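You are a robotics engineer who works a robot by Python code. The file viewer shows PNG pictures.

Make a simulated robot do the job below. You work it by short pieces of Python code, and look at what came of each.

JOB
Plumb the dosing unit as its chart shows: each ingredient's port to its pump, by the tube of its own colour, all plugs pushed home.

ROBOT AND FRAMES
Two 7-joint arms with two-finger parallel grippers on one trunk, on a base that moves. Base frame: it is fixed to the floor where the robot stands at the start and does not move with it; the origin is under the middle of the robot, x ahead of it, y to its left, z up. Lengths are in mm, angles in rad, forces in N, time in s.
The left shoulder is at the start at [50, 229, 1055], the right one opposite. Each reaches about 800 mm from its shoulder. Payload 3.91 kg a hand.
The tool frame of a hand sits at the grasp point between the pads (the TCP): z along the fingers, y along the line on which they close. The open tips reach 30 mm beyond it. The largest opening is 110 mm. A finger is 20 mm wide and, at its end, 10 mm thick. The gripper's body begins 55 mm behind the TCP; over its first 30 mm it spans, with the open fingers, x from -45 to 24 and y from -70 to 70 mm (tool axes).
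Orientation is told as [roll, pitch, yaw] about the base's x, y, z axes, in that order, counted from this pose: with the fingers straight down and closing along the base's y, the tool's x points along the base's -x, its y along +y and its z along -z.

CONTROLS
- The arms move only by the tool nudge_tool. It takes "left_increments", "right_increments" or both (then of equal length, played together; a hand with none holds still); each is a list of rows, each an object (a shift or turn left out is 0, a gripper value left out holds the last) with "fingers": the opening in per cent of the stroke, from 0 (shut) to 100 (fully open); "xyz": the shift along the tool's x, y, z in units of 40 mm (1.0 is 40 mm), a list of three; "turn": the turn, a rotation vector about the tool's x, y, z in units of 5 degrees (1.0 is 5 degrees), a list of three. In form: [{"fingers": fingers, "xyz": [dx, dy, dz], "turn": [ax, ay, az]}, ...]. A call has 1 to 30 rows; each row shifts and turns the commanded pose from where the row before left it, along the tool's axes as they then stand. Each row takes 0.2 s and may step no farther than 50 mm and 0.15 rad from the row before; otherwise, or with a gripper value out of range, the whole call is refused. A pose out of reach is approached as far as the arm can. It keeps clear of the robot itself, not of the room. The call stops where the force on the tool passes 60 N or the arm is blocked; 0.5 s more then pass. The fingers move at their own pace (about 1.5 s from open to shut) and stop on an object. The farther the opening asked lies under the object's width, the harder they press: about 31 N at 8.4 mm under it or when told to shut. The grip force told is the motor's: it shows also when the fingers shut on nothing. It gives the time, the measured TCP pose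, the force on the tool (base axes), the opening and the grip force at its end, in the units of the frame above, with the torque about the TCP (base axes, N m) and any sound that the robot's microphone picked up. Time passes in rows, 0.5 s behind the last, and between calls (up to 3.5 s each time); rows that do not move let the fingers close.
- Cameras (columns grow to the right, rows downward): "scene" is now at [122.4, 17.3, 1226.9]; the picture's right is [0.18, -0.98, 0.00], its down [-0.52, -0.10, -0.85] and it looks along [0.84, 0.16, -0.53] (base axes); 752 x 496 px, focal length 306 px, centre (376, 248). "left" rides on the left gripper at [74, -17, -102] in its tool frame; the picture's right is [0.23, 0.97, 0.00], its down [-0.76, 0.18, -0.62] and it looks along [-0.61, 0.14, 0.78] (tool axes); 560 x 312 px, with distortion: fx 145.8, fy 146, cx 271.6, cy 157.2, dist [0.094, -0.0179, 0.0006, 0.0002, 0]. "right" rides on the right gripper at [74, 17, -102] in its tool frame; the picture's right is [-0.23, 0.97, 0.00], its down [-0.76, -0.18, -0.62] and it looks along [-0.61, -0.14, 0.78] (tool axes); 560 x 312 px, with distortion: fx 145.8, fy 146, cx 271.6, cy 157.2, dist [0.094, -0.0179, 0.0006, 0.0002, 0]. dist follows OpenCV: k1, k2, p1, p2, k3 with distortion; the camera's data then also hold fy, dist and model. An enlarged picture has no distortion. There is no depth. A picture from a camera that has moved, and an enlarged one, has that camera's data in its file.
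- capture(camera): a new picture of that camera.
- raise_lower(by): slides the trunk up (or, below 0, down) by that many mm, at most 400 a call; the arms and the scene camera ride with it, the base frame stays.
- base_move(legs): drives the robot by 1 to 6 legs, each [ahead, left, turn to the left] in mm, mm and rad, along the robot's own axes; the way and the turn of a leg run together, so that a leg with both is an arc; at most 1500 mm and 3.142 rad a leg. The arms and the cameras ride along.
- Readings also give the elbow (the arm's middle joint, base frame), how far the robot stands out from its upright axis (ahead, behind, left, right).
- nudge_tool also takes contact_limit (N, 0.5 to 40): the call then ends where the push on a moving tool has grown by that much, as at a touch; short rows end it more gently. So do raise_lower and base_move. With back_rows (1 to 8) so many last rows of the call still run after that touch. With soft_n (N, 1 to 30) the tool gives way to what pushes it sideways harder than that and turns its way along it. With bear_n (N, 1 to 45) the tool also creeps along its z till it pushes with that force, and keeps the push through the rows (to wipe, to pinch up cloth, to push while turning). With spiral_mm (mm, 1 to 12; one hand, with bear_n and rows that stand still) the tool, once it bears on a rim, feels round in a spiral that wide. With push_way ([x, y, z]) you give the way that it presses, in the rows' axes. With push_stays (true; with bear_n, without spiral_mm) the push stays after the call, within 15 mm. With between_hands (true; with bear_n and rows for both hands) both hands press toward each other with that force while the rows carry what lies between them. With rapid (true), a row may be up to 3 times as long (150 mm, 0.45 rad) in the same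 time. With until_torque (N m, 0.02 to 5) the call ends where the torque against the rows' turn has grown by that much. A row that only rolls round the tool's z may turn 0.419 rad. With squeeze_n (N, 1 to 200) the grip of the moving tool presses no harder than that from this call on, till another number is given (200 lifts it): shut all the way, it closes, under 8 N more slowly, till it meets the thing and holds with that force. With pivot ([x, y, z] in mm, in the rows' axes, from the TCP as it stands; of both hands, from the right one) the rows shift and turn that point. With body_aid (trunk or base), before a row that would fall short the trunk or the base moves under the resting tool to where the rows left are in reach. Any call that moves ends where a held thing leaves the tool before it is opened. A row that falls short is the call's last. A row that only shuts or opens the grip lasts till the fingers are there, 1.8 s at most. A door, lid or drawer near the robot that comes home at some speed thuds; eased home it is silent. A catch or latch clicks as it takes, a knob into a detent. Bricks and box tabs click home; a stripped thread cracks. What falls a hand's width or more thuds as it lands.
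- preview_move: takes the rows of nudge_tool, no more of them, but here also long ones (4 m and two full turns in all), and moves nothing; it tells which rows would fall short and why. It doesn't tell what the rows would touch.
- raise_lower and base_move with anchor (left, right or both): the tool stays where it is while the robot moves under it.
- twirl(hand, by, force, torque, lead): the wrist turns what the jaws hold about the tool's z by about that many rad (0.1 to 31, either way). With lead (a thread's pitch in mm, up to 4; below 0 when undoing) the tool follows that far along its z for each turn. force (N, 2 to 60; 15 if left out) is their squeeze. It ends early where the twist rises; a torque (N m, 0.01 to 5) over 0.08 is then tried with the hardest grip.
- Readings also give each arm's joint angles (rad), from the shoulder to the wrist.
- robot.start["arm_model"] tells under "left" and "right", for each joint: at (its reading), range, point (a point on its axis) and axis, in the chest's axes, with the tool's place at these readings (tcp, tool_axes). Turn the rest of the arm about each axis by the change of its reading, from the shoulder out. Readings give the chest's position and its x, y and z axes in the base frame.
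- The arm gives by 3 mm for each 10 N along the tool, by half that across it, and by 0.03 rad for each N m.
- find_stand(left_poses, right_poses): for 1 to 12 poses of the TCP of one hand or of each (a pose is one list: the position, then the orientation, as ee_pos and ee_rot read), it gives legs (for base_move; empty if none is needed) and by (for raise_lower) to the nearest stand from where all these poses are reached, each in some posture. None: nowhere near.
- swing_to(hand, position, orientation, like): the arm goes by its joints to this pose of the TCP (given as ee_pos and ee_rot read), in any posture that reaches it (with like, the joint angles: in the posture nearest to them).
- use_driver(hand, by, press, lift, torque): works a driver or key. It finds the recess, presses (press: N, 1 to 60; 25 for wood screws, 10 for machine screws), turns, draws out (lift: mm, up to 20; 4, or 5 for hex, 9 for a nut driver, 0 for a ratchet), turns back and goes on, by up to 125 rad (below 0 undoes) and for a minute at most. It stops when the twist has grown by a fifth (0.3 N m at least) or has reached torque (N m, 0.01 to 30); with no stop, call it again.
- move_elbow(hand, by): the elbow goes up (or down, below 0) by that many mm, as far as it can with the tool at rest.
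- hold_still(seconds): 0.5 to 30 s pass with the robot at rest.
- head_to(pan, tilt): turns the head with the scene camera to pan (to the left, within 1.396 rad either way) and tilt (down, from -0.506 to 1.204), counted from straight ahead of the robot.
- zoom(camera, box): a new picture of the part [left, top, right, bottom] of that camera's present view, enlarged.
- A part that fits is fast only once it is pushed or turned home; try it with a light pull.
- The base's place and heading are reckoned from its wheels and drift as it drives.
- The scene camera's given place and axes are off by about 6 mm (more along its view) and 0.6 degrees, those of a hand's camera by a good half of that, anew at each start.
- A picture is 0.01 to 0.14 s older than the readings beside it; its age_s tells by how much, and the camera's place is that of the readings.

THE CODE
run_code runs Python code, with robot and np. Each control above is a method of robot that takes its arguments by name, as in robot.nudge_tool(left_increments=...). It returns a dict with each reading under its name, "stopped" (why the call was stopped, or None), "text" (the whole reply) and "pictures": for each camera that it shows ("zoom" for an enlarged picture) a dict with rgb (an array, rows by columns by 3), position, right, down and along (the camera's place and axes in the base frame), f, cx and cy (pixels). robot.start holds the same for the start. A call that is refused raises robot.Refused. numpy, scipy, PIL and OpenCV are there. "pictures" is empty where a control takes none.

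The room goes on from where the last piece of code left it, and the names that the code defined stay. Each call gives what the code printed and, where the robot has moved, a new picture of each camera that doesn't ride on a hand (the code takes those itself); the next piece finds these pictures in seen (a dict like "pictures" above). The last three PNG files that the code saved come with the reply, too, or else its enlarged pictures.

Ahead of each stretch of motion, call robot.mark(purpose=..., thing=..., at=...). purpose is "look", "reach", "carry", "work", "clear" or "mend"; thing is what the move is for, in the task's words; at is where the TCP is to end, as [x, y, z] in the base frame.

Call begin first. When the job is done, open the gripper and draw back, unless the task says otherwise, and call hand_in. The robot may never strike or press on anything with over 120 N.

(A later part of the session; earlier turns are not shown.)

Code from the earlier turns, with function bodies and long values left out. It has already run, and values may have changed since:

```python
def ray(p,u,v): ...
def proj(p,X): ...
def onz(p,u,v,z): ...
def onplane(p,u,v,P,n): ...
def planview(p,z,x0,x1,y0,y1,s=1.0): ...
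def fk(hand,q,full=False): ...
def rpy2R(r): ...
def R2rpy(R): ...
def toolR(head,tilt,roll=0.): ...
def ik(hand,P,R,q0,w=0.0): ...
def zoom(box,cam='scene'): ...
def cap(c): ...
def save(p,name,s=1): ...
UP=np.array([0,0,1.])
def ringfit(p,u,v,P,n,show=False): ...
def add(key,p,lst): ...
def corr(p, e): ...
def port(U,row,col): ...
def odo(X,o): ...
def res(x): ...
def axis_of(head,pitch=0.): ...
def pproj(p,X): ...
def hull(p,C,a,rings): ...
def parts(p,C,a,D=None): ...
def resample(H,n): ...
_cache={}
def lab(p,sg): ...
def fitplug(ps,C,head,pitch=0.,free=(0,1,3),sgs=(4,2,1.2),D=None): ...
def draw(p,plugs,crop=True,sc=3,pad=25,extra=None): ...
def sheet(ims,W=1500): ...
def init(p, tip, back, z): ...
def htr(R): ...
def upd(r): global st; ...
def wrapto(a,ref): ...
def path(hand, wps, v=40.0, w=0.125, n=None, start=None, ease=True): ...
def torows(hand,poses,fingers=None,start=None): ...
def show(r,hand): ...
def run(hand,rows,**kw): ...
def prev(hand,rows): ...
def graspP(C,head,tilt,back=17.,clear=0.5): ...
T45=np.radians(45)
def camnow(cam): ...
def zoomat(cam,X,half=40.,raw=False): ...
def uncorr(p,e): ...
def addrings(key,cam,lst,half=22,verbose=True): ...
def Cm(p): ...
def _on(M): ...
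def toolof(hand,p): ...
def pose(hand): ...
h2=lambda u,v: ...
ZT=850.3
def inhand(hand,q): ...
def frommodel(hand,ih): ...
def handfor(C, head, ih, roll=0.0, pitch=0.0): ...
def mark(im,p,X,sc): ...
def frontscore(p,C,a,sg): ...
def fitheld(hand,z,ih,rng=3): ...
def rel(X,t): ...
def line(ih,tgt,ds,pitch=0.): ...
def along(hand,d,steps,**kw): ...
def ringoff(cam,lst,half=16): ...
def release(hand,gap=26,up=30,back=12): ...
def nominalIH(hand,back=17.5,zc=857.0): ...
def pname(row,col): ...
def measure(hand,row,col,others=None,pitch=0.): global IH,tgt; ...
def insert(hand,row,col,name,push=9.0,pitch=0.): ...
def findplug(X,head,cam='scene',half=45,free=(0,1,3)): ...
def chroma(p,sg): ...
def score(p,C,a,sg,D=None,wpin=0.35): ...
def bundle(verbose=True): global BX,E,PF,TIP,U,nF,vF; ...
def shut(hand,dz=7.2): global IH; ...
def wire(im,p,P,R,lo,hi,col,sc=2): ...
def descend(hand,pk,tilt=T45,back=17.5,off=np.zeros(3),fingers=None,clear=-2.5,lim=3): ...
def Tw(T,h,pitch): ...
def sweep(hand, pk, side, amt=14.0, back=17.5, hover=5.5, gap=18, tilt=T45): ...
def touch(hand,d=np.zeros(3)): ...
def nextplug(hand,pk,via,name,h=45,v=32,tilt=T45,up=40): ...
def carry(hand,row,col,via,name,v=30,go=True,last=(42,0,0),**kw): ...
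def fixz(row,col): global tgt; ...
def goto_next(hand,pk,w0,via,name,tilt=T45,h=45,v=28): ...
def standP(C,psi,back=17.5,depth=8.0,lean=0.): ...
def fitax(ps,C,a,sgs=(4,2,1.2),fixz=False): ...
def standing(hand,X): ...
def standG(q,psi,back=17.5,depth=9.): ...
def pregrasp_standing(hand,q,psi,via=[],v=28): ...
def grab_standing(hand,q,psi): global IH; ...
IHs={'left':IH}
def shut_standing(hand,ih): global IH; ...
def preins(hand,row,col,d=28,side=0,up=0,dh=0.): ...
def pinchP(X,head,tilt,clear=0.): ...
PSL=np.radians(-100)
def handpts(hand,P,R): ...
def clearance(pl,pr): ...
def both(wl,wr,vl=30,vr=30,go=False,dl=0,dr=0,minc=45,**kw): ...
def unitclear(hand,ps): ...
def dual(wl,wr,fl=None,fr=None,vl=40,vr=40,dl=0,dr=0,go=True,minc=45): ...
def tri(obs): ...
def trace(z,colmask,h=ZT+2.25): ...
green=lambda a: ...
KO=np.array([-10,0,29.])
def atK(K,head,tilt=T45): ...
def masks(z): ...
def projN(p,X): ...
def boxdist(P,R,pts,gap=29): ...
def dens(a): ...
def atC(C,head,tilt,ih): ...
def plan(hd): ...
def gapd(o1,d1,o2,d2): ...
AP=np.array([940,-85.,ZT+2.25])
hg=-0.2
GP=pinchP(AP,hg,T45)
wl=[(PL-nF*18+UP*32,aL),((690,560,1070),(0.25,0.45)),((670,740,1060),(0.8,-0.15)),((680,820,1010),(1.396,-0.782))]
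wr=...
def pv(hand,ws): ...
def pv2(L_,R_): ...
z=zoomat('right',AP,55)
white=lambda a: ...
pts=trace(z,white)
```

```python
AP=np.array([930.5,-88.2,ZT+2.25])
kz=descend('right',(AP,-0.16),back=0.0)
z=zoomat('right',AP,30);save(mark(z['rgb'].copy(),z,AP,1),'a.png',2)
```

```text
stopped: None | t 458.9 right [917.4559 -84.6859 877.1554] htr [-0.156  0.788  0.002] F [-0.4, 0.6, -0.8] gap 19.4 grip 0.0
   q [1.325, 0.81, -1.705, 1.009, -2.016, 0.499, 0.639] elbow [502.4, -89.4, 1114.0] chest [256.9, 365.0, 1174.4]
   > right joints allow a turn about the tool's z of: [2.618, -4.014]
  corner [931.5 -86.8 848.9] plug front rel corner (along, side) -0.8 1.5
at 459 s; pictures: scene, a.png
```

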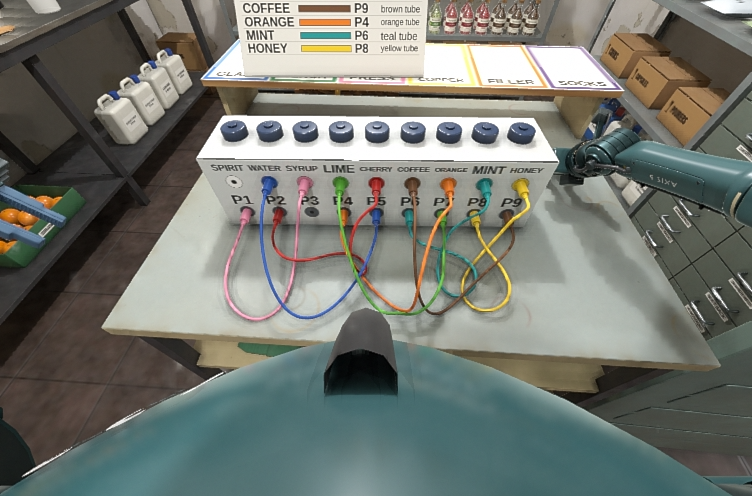

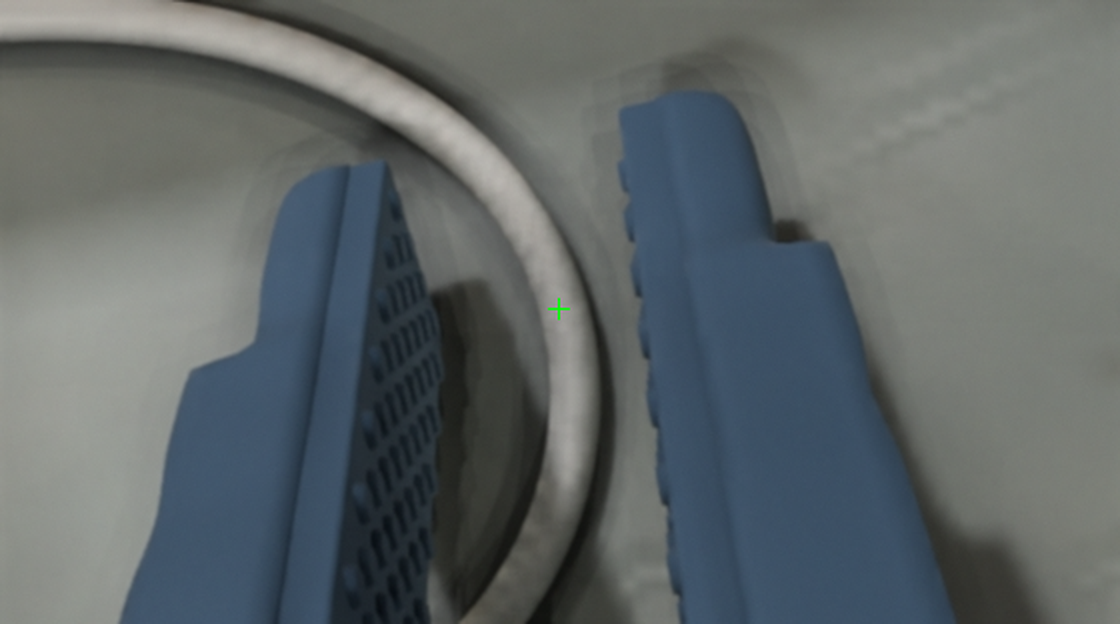

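```python
P,R=pose('right')
r=run('right',[dict(xyz=[0,0,0])]*3+[dict(fingers=0)],bear_n=2,push_way=[float(t) for t in R.T@[0,0,-1.]],squeeze_n=15)
P,R=pose('right');print('corner',P+R@[-10,0,30])
z=zoomat('right',AP,30);save(mark(z['rgb'].copy(),z,AP,1),'a.png',2)
```

```text
stopped: None | t 460.4 right [915.218  -86.8397 877.6548] htr [-0.157  0.786 -0.001] F [0.2, 0.0, 3.0] gap 3.7 grip 13.8
   q [1.325, 0.813, -1.705, 1.014, -2.021, 0.501, 0.644] elbow [502.9, -89.1, 1115.2] chest [256.8, 365.3, 1174.4]
   > right joints allow a turn about the tool's z of: [2.618, -4.014]
corner [929.202  -89.0875 849.3812]
at 460 s; pictures: scene, a.png
```

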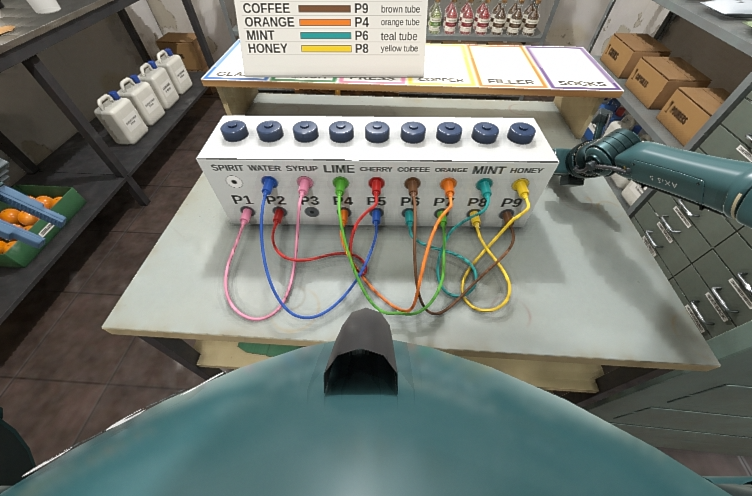

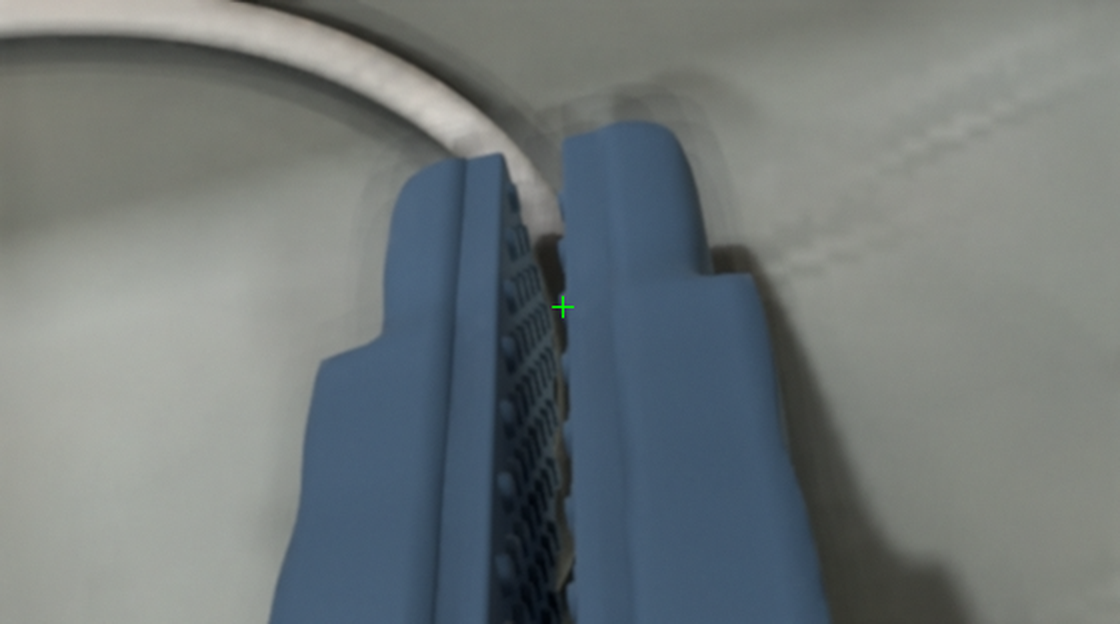

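```python
w=[atK((931,-85,890),-0.16),atK((936,-68,990),-0.14),atK((936,-52,1085),-0.1),atK((905,-50,1140),-0.05),atK((790,-42,1195),0.0),atK((715,-25,1220),0.1)]
ps=path('right',w,v=21);print(len(ps),unitclear('right',ps));rows=torows('right',ps);p=prev('right',rows)
robot.mark(purpose='carry',thing='white tube to the front of the unit',at=[float(t) for t in atK((652,660,1104),1.3)[0]])
if 'every row' in p['text']: r=run('right',rows)
P,R=pose('right');K=P+R@KO;h=htr(R)[0];print(K)
zs=zoomat('scene',K-UP*130,170);save(zs,'s.png',1.5)
```

```text
27 [32, 30, 27, 24, 21, 21, 28, 38, 44, 54, 67, 83, 101, 118, 126, 132, 138, 144, 150, 156, 162, 169, 177, 185, 194, 201, 205]
27 rows: every row is in reach
stopped: None | t 466.2 right [ 702.4969  -24.5    1245.8971] htr [ 0.099  0.791 -0.004] F [0.0, -0.1, 0.2] gap 3.6 grip 13.2
   q [2.054, 1.349, -1.4, 1.911, -1.587, 1.421, 0.442] elbow [353.1, -168.1, 1215.9] chest [255.9, 364.9, 1171.2]
   > right joints allow a turn about the tool's z of: [2.443, -3.316]
[ 716.1083  -23.271  1218.4895]
at 467 s; pictures: scene, s.png
```

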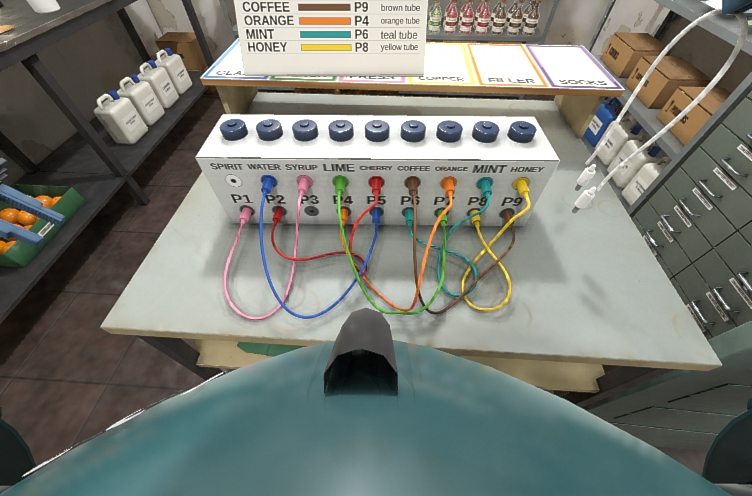

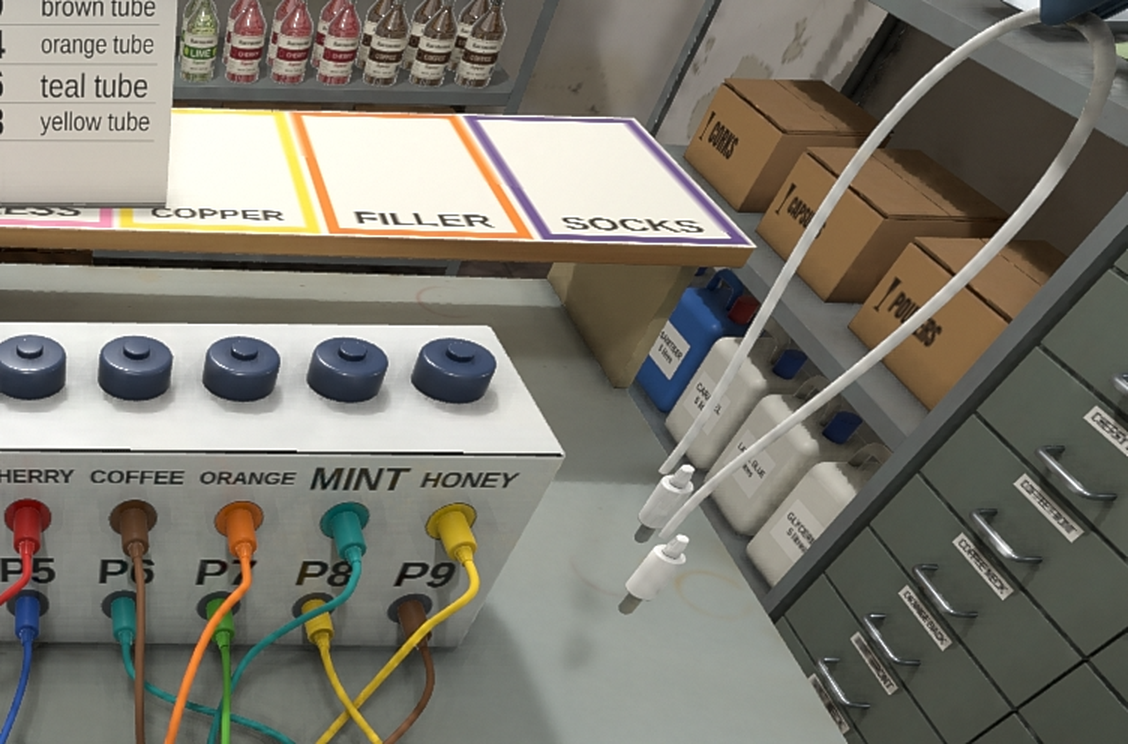

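```python
w=[atK((662,70,1240),0.35),atK((648,330,1242),0.8),atK((650,570,1228),1.2),atK((654,662,1180),1.38),atK((654,665,1126),1.4)]
ps=path('right',w,v=30);print(len(ps),clearance([pose('left')]*len(ps),ps));rows=torows('right',ps);p=prev('right',rows)
if 'every row' in p['text'] and len(rows)<=30:
    r=run('right',rows)
    X=np.array([654,665,885.])
    zs=zoomat('scene',X,80);zr=zoomat('left',X,80)
    save(sheet([zs['rgb'],zr['rgb']]),'a.png')
```

```text
28 [789, 776, 763, 743, 716, 688, 661, 634, 607, 580, 554, 528, 502, 476, 451, 425, 399, 372, 345, 318, 290, 262, 233, 204, 178, 166, 156, 152]
28 rows: every row is in reach
stopped: None | t 476.5 right [ 648.7157  650.0223 1155.709 ] htr [1.399 0.782 0.006] F [0.3, -0.3, -1.4] gap 3.6 grip 13.4
   q [1.822, -0.281, -1.447, 1.225, -1.431, 0.92, 0.106] elbow [581.5, 224.9, 1249.3] chest [256.6, 366.8, 1174.4]
   > right joints allow a turn about the tool's z of: [2.967, -3.142]
at 477 s; pictures: scene, a.png
```

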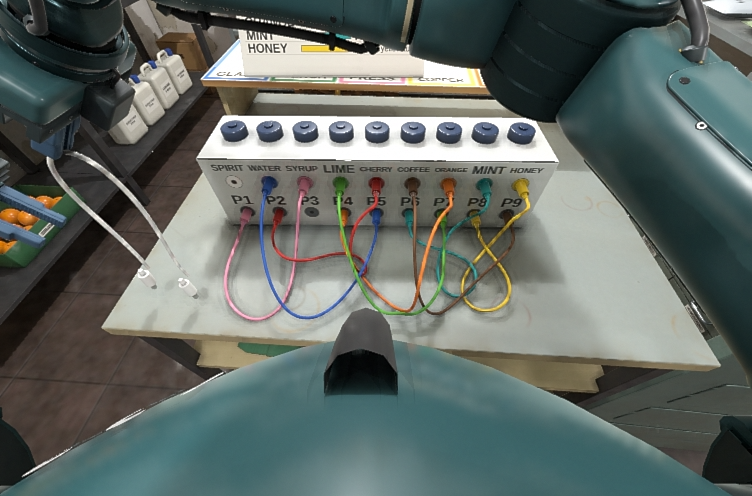

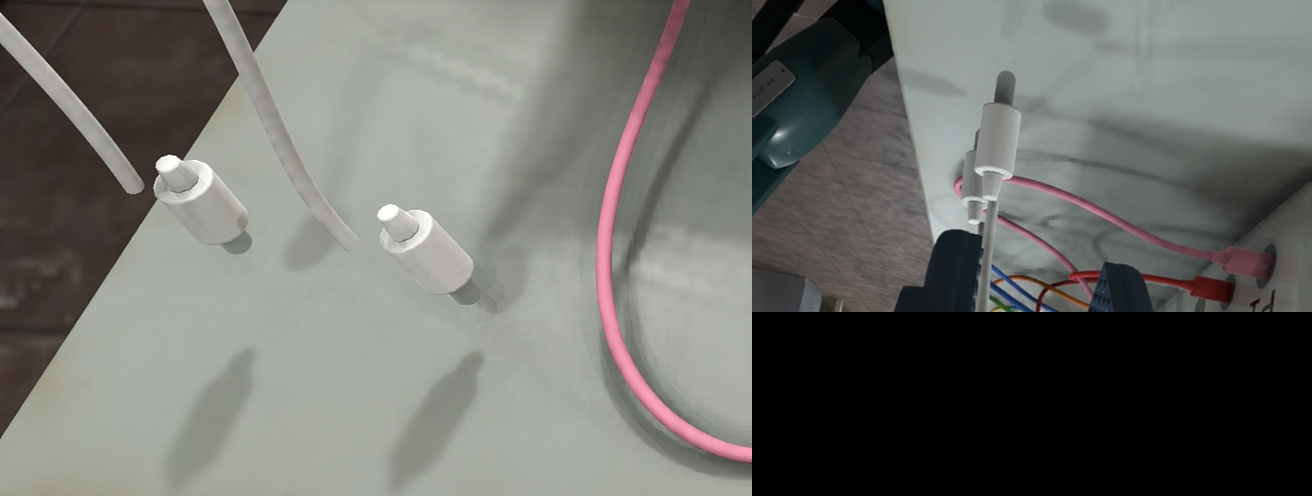

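```python
tA=tri([(zs,243,249),(zr,255,72)]);tB=tri([(zs,472,300),(zr,226,130)]);print(tA,tB)
P,R=pose('right');K=P+R@KO;print(K)
dz=float(np.clip(max(tA[2],tB[2])-ZT+1.5,16,32));print(dz)
r=run('right',torows('right',path('right',[(P-UP*dz,htr(R))],v=6)))
zs=zoomat('scene',X,80);zr=zoomat('left',X,80)
save(sheet([zs['rgb'],zr['rgb']]),'a.png')
```

```text
[650.3071 712.4063 880.7858] [630.4366 639.8909 869.822 ]
[ 650.448   663.4016 1128.3676]
31.985755252397894
stopped: None | t 483.3 right [ 649.3875  651.8709 1123.9271] htr [1.397 0.783 0.006] F [0.6, 0.3, 0.0] gap 3.6 grip 13.6
   q [1.772, -0.279, -1.503, 1.255, -1.477, 0.864, 0.129] elbow [584.9, 228.3, 1235.8] chest [256.5, 366.7, 1174.4]
   > right joints allow a turn about the tool's z of: [2.967, -3.142]
at 484 s; pictures: scene, a.png
```

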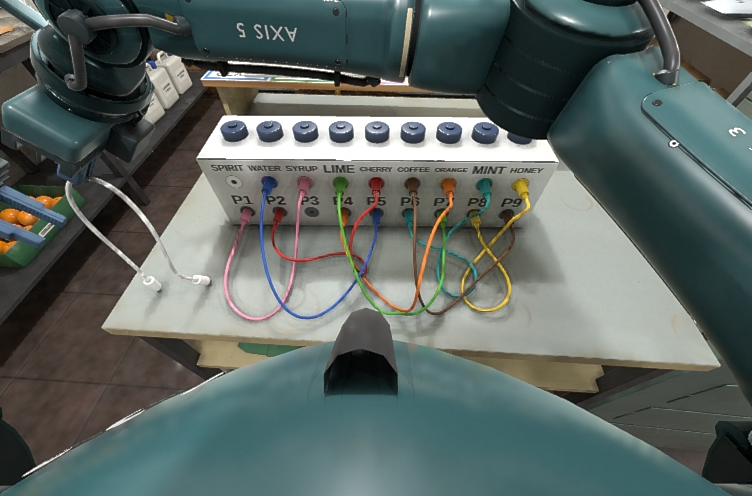

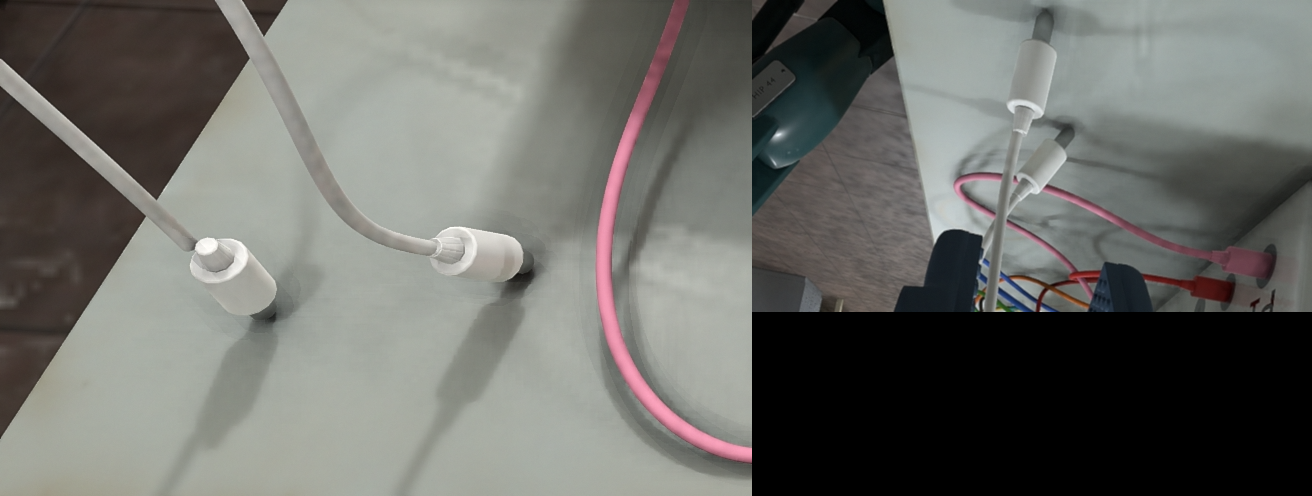

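```python
LW=40;_cache.clear()
X0=onz(zs,268,317,ZT+1)+UP*14;print(X0)
qv=standing('left',X0)
qv=standing('left',qv[0])
G,an=standG(qv,PSL);print(G,an)
```

```text
[651.8216 716.3336 865.3   ]
standing [653.6516 716.3564 866.2717] axis [ 0.0751  0.1265 -0.9891]
standing [653.241  716.5013 866.1853] axis [ 0.1044  0.1349 -0.9853]
[655.7217 730.5702 900.3761] (np.float64(-4.886921905584122), np.float64(-0.6338370119268155), 0.0)
at 484 s; pictures: a.png
```

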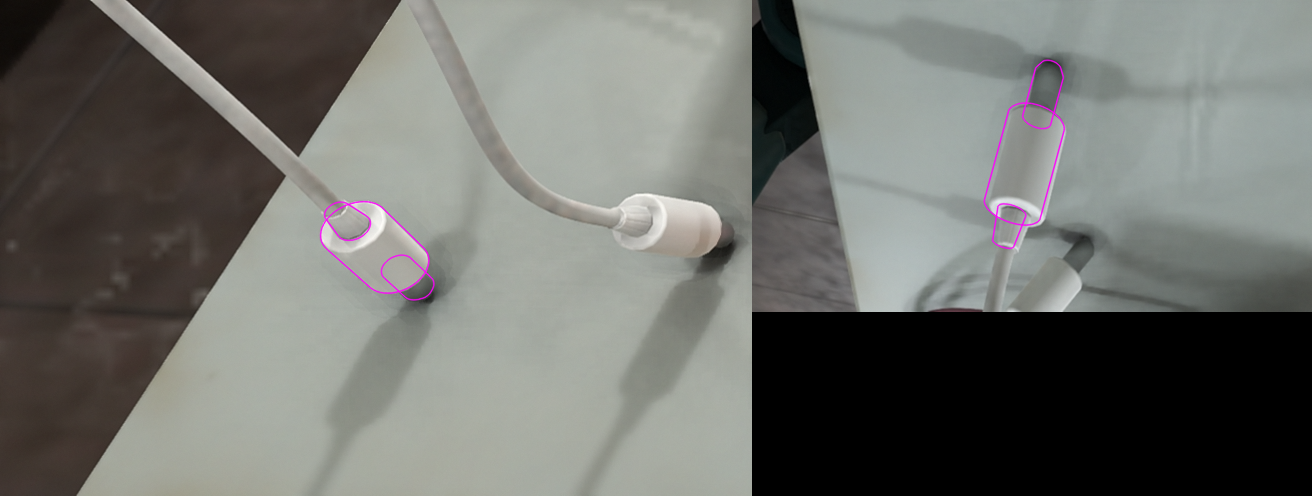

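```python
r=pregrasp_standing('left',qv,PSL)
zs=zoomat('scene',qv[0]+UP*10,40);zr=zoomat('left',qv[0]+UP*10,36)
qv=fitax([zs,zr],qv[0],axis_of(qv[1],qv[2]),sgs=(4,2.5,1.3));print(qv,axis_of(qv[1],qv[2]))
save(sheet([draw(zs,[qv],crop=False,sc=1),draw(zr,[qv],crop=False,sc=1)]),'a.png')
```

```text
6 rows: every row is in reach
stopped: None | t 485.6 left [660.1008 757.2803 935.8771] htr [ 1.396 -0.639  0.004] F [0.5, -0.6, 0.6] gap 28.8 grip 0.1
   q [1.845, 1.435, -2.145, 1.55, -0.869, 1.347, 1.37] elbow [393.1, 893.5, 1176.9] chest [257.2, 364.1, 1171.2]
   > left joints allow a turn about the tool's z of: [4.363, -1.571]
(array([653.1801, 716.837 , 865.6653]), np.float64(1.0038543764493035), np.float64(-1.4260963037591416)) [ 0.0774  0.1216 -0.9895]
at 486 s; pictures: scene, a.png
```

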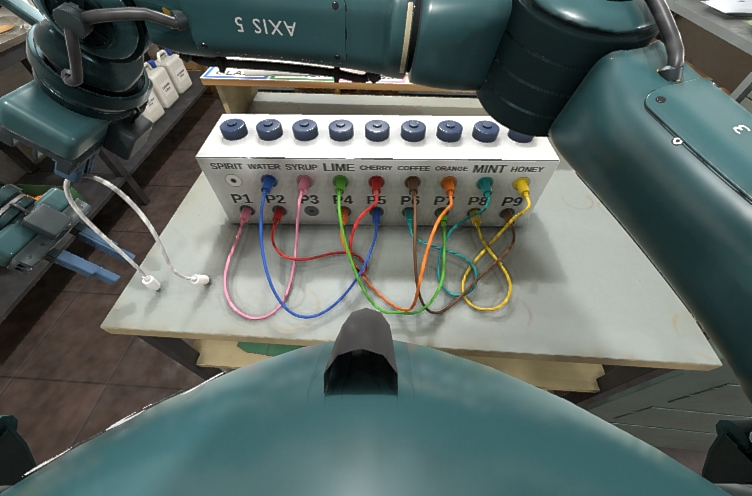

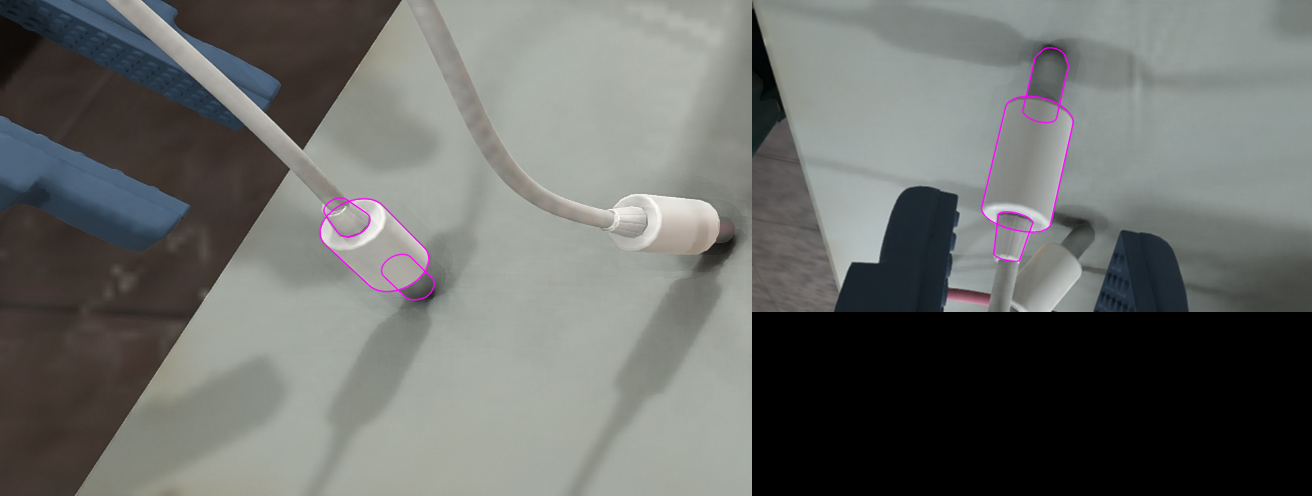

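```python
ih=grab_standing('left',qv,PSL)
```

```text
stopped: None | t 488.1 left [656.531  730.2016 899.9262] htr [ 1.4   -0.646 -0.002] F [-0.2, -0.1, -0.2] gap 28.8 grip 0.1
   q [1.754, 1.4, -2.169, 1.602, -0.852, 1.197, 1.361] elbow [402.8, 887.8, 1172.6] chest [257.1, 364.0, 1171.4]
   > left joints allow a turn about the tool's z of: [4.363, -1.571]
  before shutting (array([ 9.5919, -0.7891, 35.6122]), array([0.7033, 0.0333, 0.7101])) along,depth 17.8 9.9
at 488 s; pictures: scene, b.png
```

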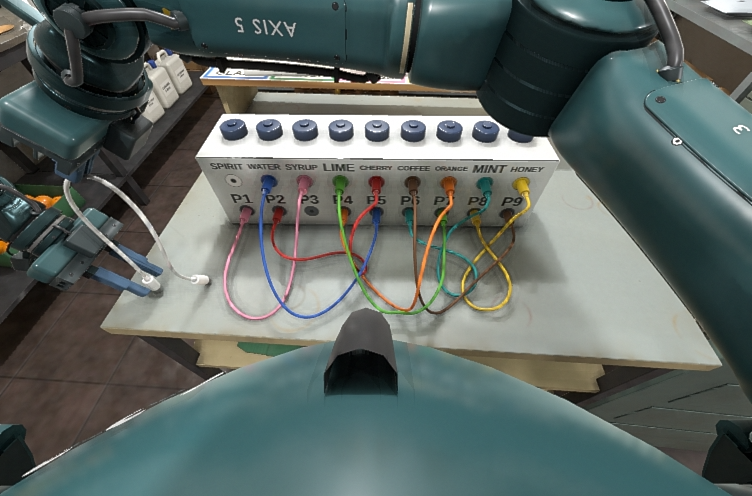

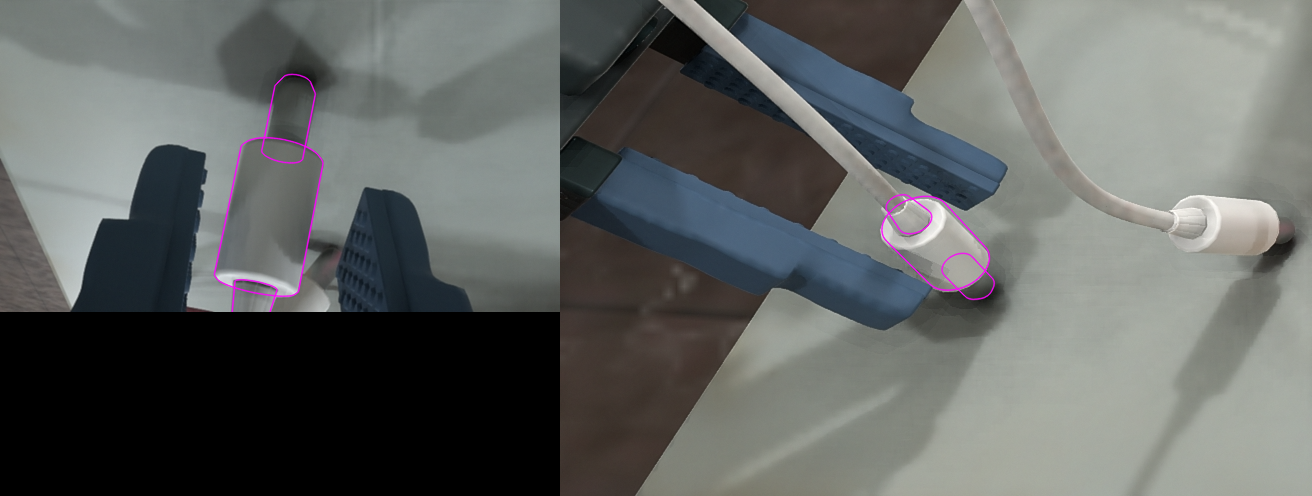

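```python
shut_standing('left',ih)
IH=IHs['left']
PR,RR=pose('right');PL,RL=pose('left');aR,aL=htr(RR),htr(RL);K=PR+RR@KO;print(K)
wl1=[(PL+[0,10,50],aL),atC((680,818,1015),0.8,0.0,IH),atC((725,808,1160),0.0,0.7,IH)]
pl=path('left',wl1,v=32,w=0.135);print(len(pl),clearance(pl,[(PR,RR)]*len(pl)))
print('span',[int(np.linalg.norm(P+R@(IH[0]-IH[1]*35)-K)) for P,R in pl])
prev('left',torows('left',pl));
```

```text
stopped: None | t 488.8 left [656.4279 730.198  899.8385] htr [ 1.4   -0.646 -0.002] F [-0.2, -0.8, 0.6] gap 13.6 grip 31.2
   q [1.754, 1.4, -2.169, 1.602, -0.852, 1.197, 1.361] elbow [402.8, 887.8, 1172.6] chest [257.1, 364.0, 1171.4]
   > left joints allow a turn about the tool's z of: [4.363, -1.571]
  shift [-0.62 -0.02] scene says: depth -0.51 lean 0.002 side -1.33 (array([ 9.1555, -0.0178, 35.1716]), array([0.7037, 0.    , 0.7105]))
[ 651.392   665.209  1096.4354]
19 [84, 74, 72, 74, 75, 74, 71, 68, 65, 59, 56, 55, 58, 63, 71, 77, 83, 84, 85]
span [188, 162, 142, 136, 137, 139, 143, 146, 147, 145, 143, 142, 142, 143, 146, 150, 155, 160, 162]
19 rows: every row is in reach
at 489 s; pictures: scene, a.png
```

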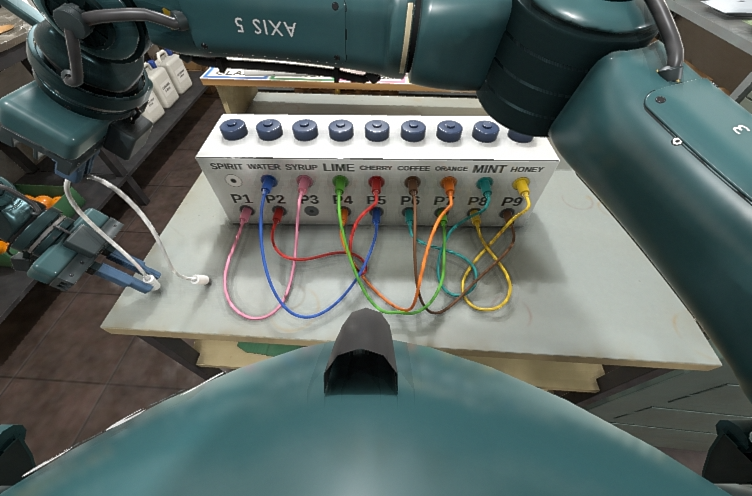

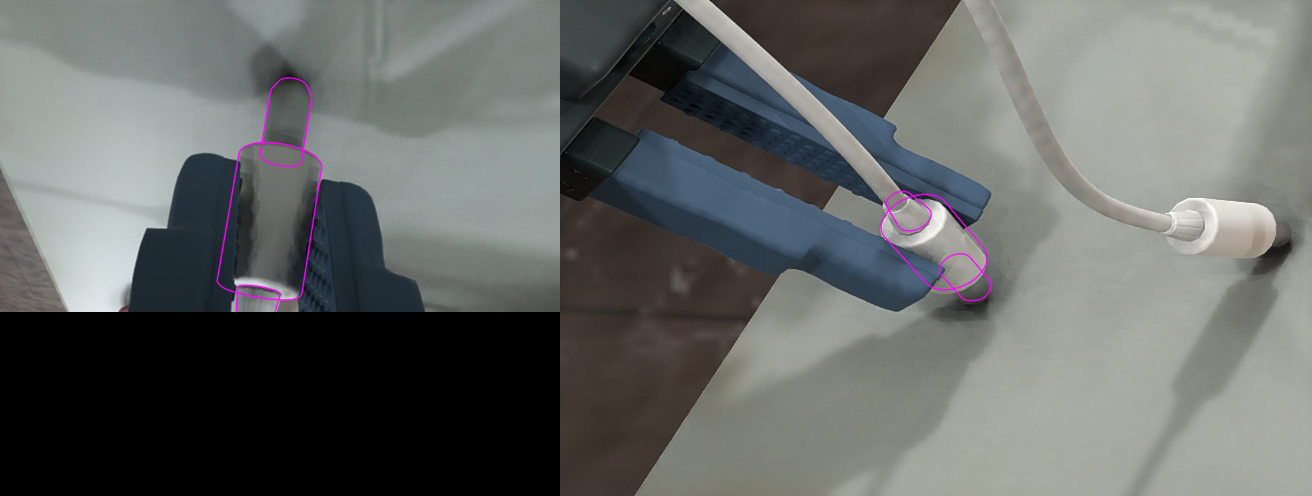

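```python
robot.mark(purpose='carry',thing='white tube plug, raising the tube',at=[float(t) for t in Tw((648,650,1355),-0.6,0.5)[0]])
r=run('left',torows('left',pl))
PR,RR=pose('right');PL,RL=pose('left');aR,aL=htr(RR),htr(RL)
wl=[Tw((650,735,1235),-0.25,0.2),Tw((650,670,1315),-0.5,0.43),Tw((650,652,1354),-0.6,0.5)]
pl=[(PL,RL)]*2+path('left',wl,v=20,w=0.08)
PS=np.radians(90)
wr=[(PR+[-4,-38,20],aR),((645,490,1085),(0.0,0.0)),((650,480,1035),(PS-np.pi,-0.782))]
pr=[(PR,RR)]*2+path('right',wr,v=32,w=0.142)
n=max(len(pl),len(pr));pl+=[pl[-1]]*(n-len(pl));pr+=[pr[-1]]*(n-len(pr))
cl=clearance(pl,pr);print(n,cl,min(unitclear('right',pr)))
Lr,Rr=torows('left',pl),torows('right',pr,{0:26})
p=robot.preview_move(left_increments=Lr[:30],right_increments=Rr[:30]);print(p['text'])
```

```text
stopped: None | t 493.2 left [ 694.8626  808.7176 1180.4798] htr [ 0.002  0.702 -0.001] F [-0.1, 0.0, -0.2] gap 14.3 grip 31.0
   q [2.213, 1.649, -1.644, 1.981, -1.653, 1.457, 0.38] elbow [329.8, 901.4, 1167.8] chest [257.1, 364.0, 1171.4]
   > left joints allow a turn about the tool's z of: [3.316, -2.618]
30 [85, 85, 92, 108, 119, 120, 116, 113, 113, 115, 104, 89, 77, 72, 72, 73, 73, 77, 85, 96, 110, 125, 142, 160, 177, 195, 212, 224, 232, 235] 97
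every row is in reach
at 494 s; pictures: scene
```

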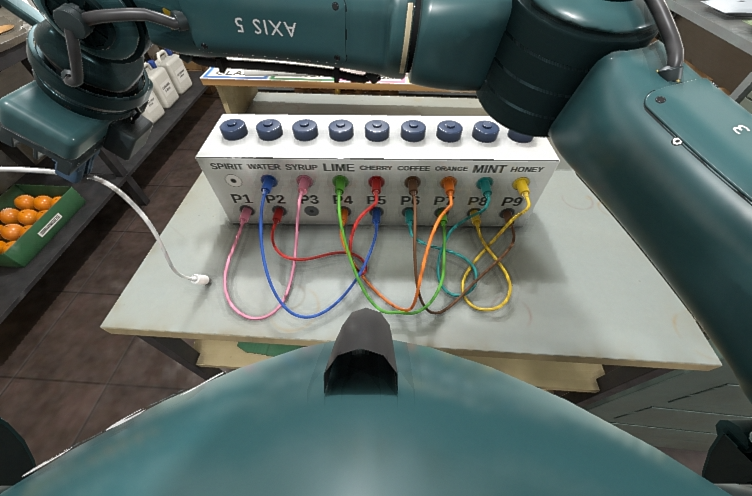

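```python
wl=[Tw((650,745,1235),-0.25,0.2),Tw((650,700,1315),-0.5,0.43),Tw((650,686,1354),-0.6,0.5)]
pl=[(PL,RL)]*2+path('left',wl,v=20,w=0.08)
wr=[(PR+[-4,-38,20],aR),((645,510,1085),(0.0,0.0)),((650,520,1035),(PS-np.pi,-0.782))]
pr=[(PR,RR)]*2+path('right',wr,v=32,w=0.142)
n=max(len(pl),len(pr));pl+=[pl[-1]]*(n-len(pl));pr+=[pr[-1]]*(n-len(pr))
cl=clearance(pl,pr);print(n,cl,min(unitclear('right',pr)))
Lr,Rr=torows('left',pl),torows('right',pr,{0:26})
p=robot.preview_move(left_increments=Lr[:30],right_increments=Rr[:30]);print(p['text'])
gw=standP(np.array([650,690,866.]),PS)
f=lambda hand,ws:torows(hand,ws)
p2=robot.preview_move(left_increments=torows('left',pl[1::3]+[pl[-1]]*2),right_increments=torows('right',pr[1::3]+[pr[-1],(gw[0],toolR(*gw[1]))]));print(p2['text'])
if n<=30 and min(cl)>45 and 'every row' in p['text'] and 'every row' in p2['text']:
    robot.mark(purpose='reach',thing='second white tube plug',at=[float(t) for t in gw[0]])
    r=upd(robot.nudge_tool(left_increments=Lr,right_increments=Rr,squeeze_n=200));show(r,'left');show(r,'right')
    X=np.array([650,685,885.])
    zs=zoomat('scene',X,80);zr=zoomat('right',X,80)
    save(sheet([zs['rgb'],zr['rgb']]),'a.png')
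```

```text
30 [85, 85, 92, 108, 119, 118, 114, 112, 113, 117, 106, 95, 87, 85, 87, 85, 84, 87, 94, 104, 116, 131, 147, 163, 179, 195, 211, 222, 228, 231] 99
every row is in reach
every row is in reach
stopped: None | t 503.6 left [ 686.8855  661.9966 1353.987 ] htr [-0.604  1.293 -0.002] F [-0.5, 0.0, -0.8] gap 14.3 grip 30.6
   q [2.342, 1.522, -1.504, 2.007, -1.23, 1.005, 0.108] elbow [359.6, 895.4, 1199.7] chest [256.5, 365.5, 1177.1]
   > left joints allow a turn about the tool's z of: [2.967, -2.793]
   > right joints allow a turn about the tool's z of: [1.745, -5.934]
stopped: None | t 503.6 right [ 653.1167  519.0663 1033.719 ] htr [-1.566 -0.788  0.001] F [1.1, 0.2, -0.2] gap 28.9 grip 0.1
   q [1.892, 0.093, -1.943, 1.674, -1.004, 0.447, 2.786] elbow [592.7, 105.1, 1266.9] chest [256.5, 365.5, 1177.1]
   > left joints allow a turn about the tool's z of: [2.967, -2.793]
   > right joints allow a turn about the tool's z of: [1.745, -5.934]
at 504 s; pictures: scene, a.png
```

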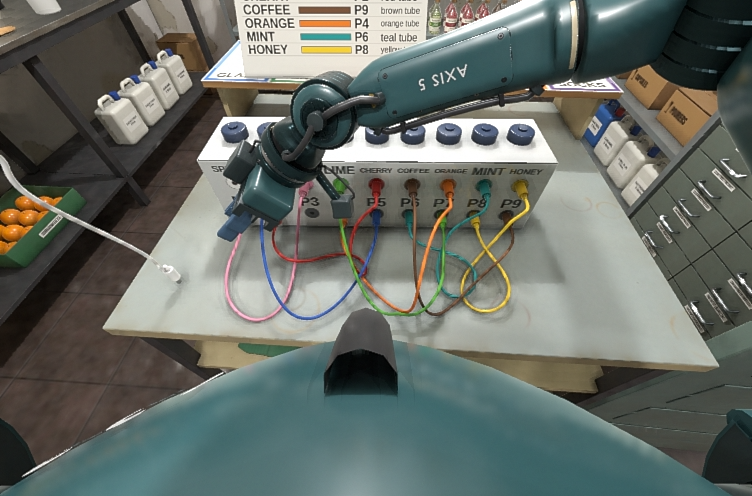

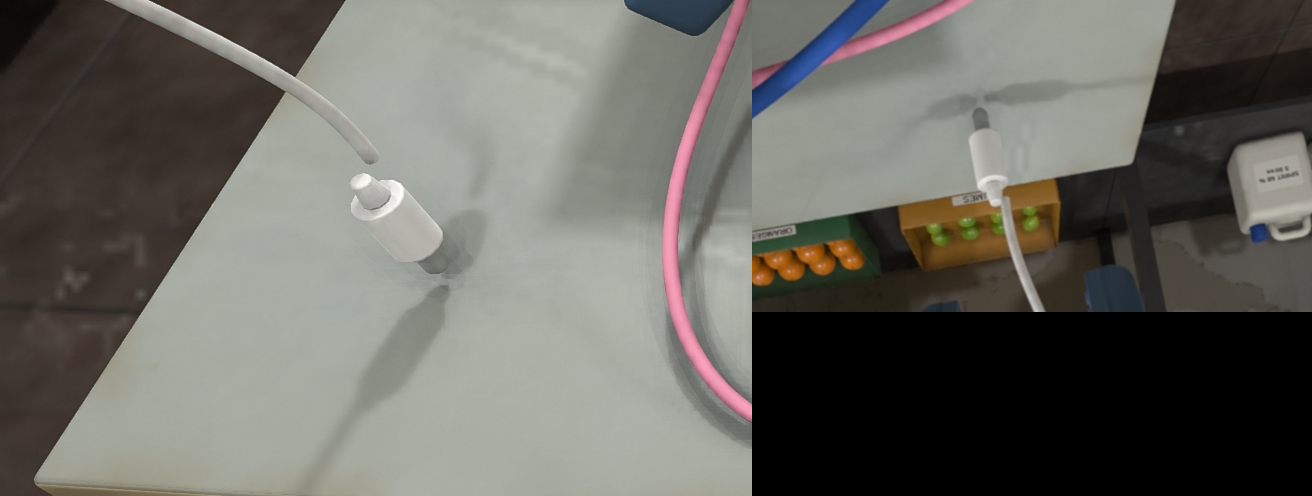

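```python
tB=tri([(zs,440,269),(zr,227,109)]);print(tB)
zs=zoomat('scene',X,80);zr=zoomat('right',X,80)
save(sheet([zs['rgb'],zr['rgb']]),'a.png')
```

```text
[671.8913 694.6873 844.2858]
at 508 s; pictures: a.png
```

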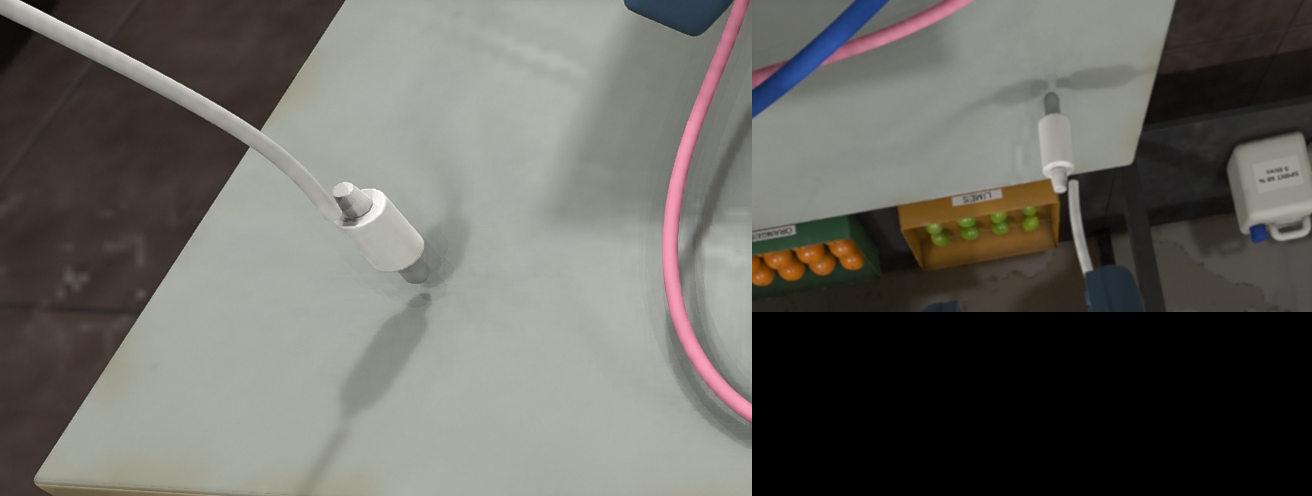

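```python
P,R=pose('left');robot.mark(purpose='carry',thing='loose white plug on to its tip',at=[float(t) for t in P-UP*7])
r=run('left',torows('left',path('left',[(P-UP*7,htr(R))],v=2.5)))
zs=zoomat('scene',X,80);zr=zoomat('right',X,80)
save(sheet([zs['rgb'],zr['rgb']]),'a.png')
```

```text
stopped: None | t 513.3 left [ 687.1103  661.8991 1347.5317] htr [-0.601  1.293 -0.001] F [0.1, -1.2, 0.3] gap 14.3 grip 30.6
   q [2.328, 1.538, -1.51, 2.025, -1.236, 0.988, 0.103] elbow [355.4, 900.1, 1196.5] chest [256.4, 365.4, 1177.1]
   > left joints allow a turn about the tool's z of: [2.967, -2.793]
at 514 s; pictures: scene, a.png
```

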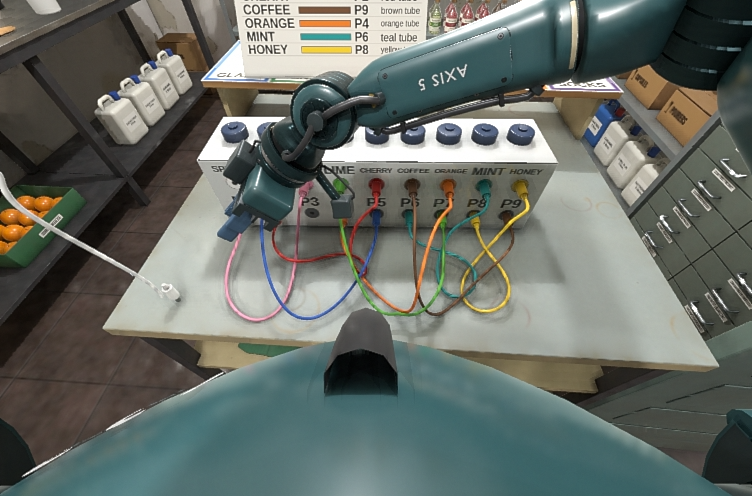

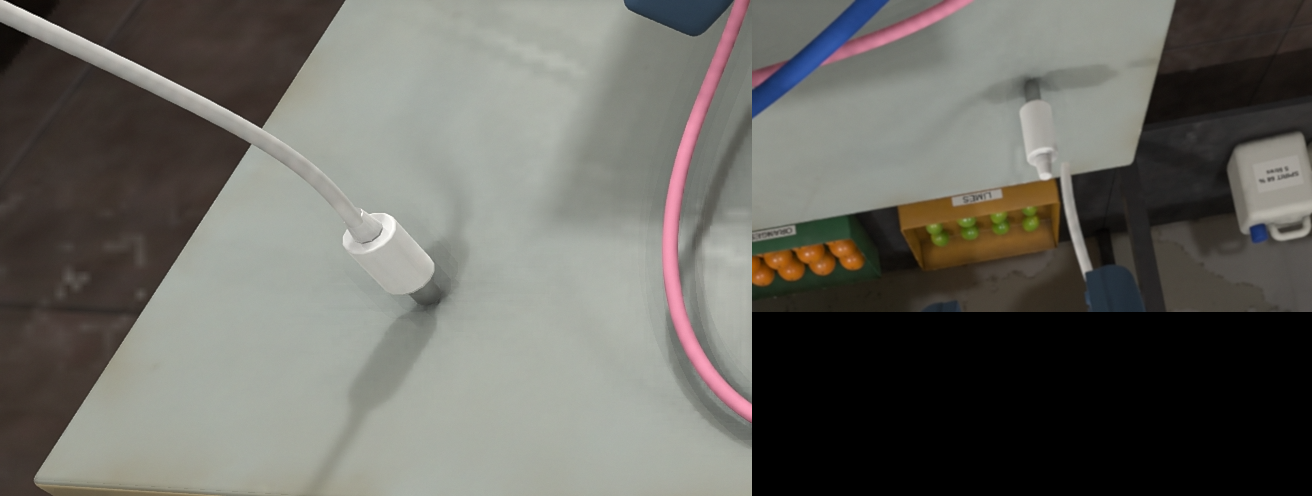

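```python
X0=onz(zs,433,302,ZT+1)+UP*14;print(X0)
qv=standing('right',X0)
qv=standing('right',qv[0])
qv=standing('right',qv[0])
```

```text
[649.1028 683.3716 865.3   ]
standing [637.2878 676.9008 876.6665] axis [-0.1331 -0.1021 -0.9858]
standing [644.1245 677.0292 875.8501] axis [-0.0266 -0.3416 -0.9395]
standing [646.8165 667.787  881.723 ] axis [ 0.0729  0.081  -0.994 ]
at 523 s; pictures: a.png
```

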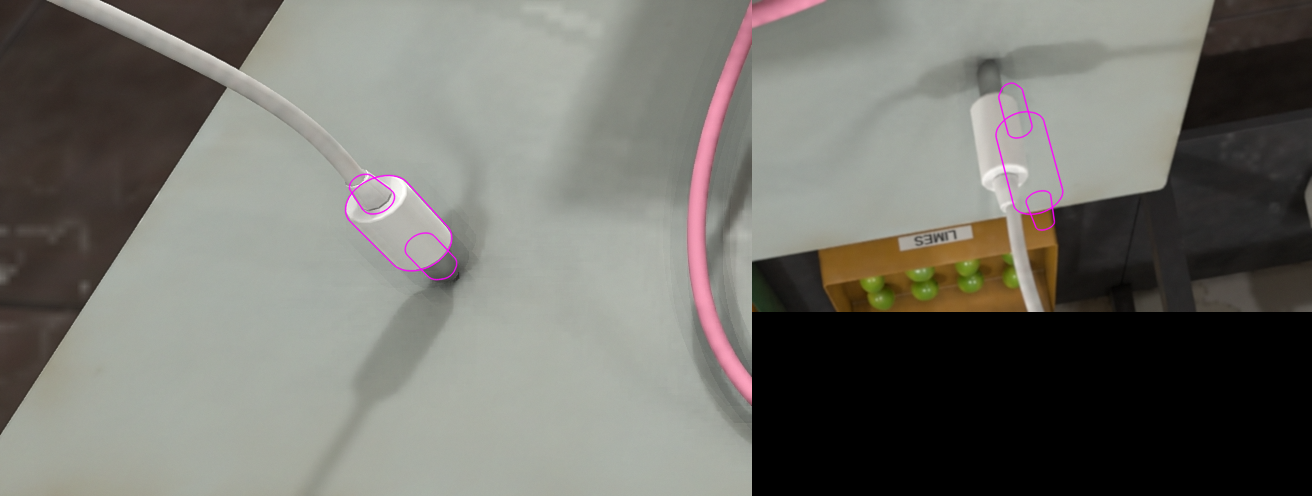

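```python
zs0=zoomat('scene',np.array([655,678,875.]),40);zr0=zoomat('right',np.array([655,678,875.]),36)
save(sheet([zs0['rgb'],zr0['rgb']]),'b.png')
zs=zoomat('scene',np.array([655,678,875.]),40);zr=zoomat('right',np.array([655,678,875.]),36)
save(sheet([zs['rgb'],zr['rgb']]),'a.png')
```

```text
at 524 s; pictures: b.png, a.png
```

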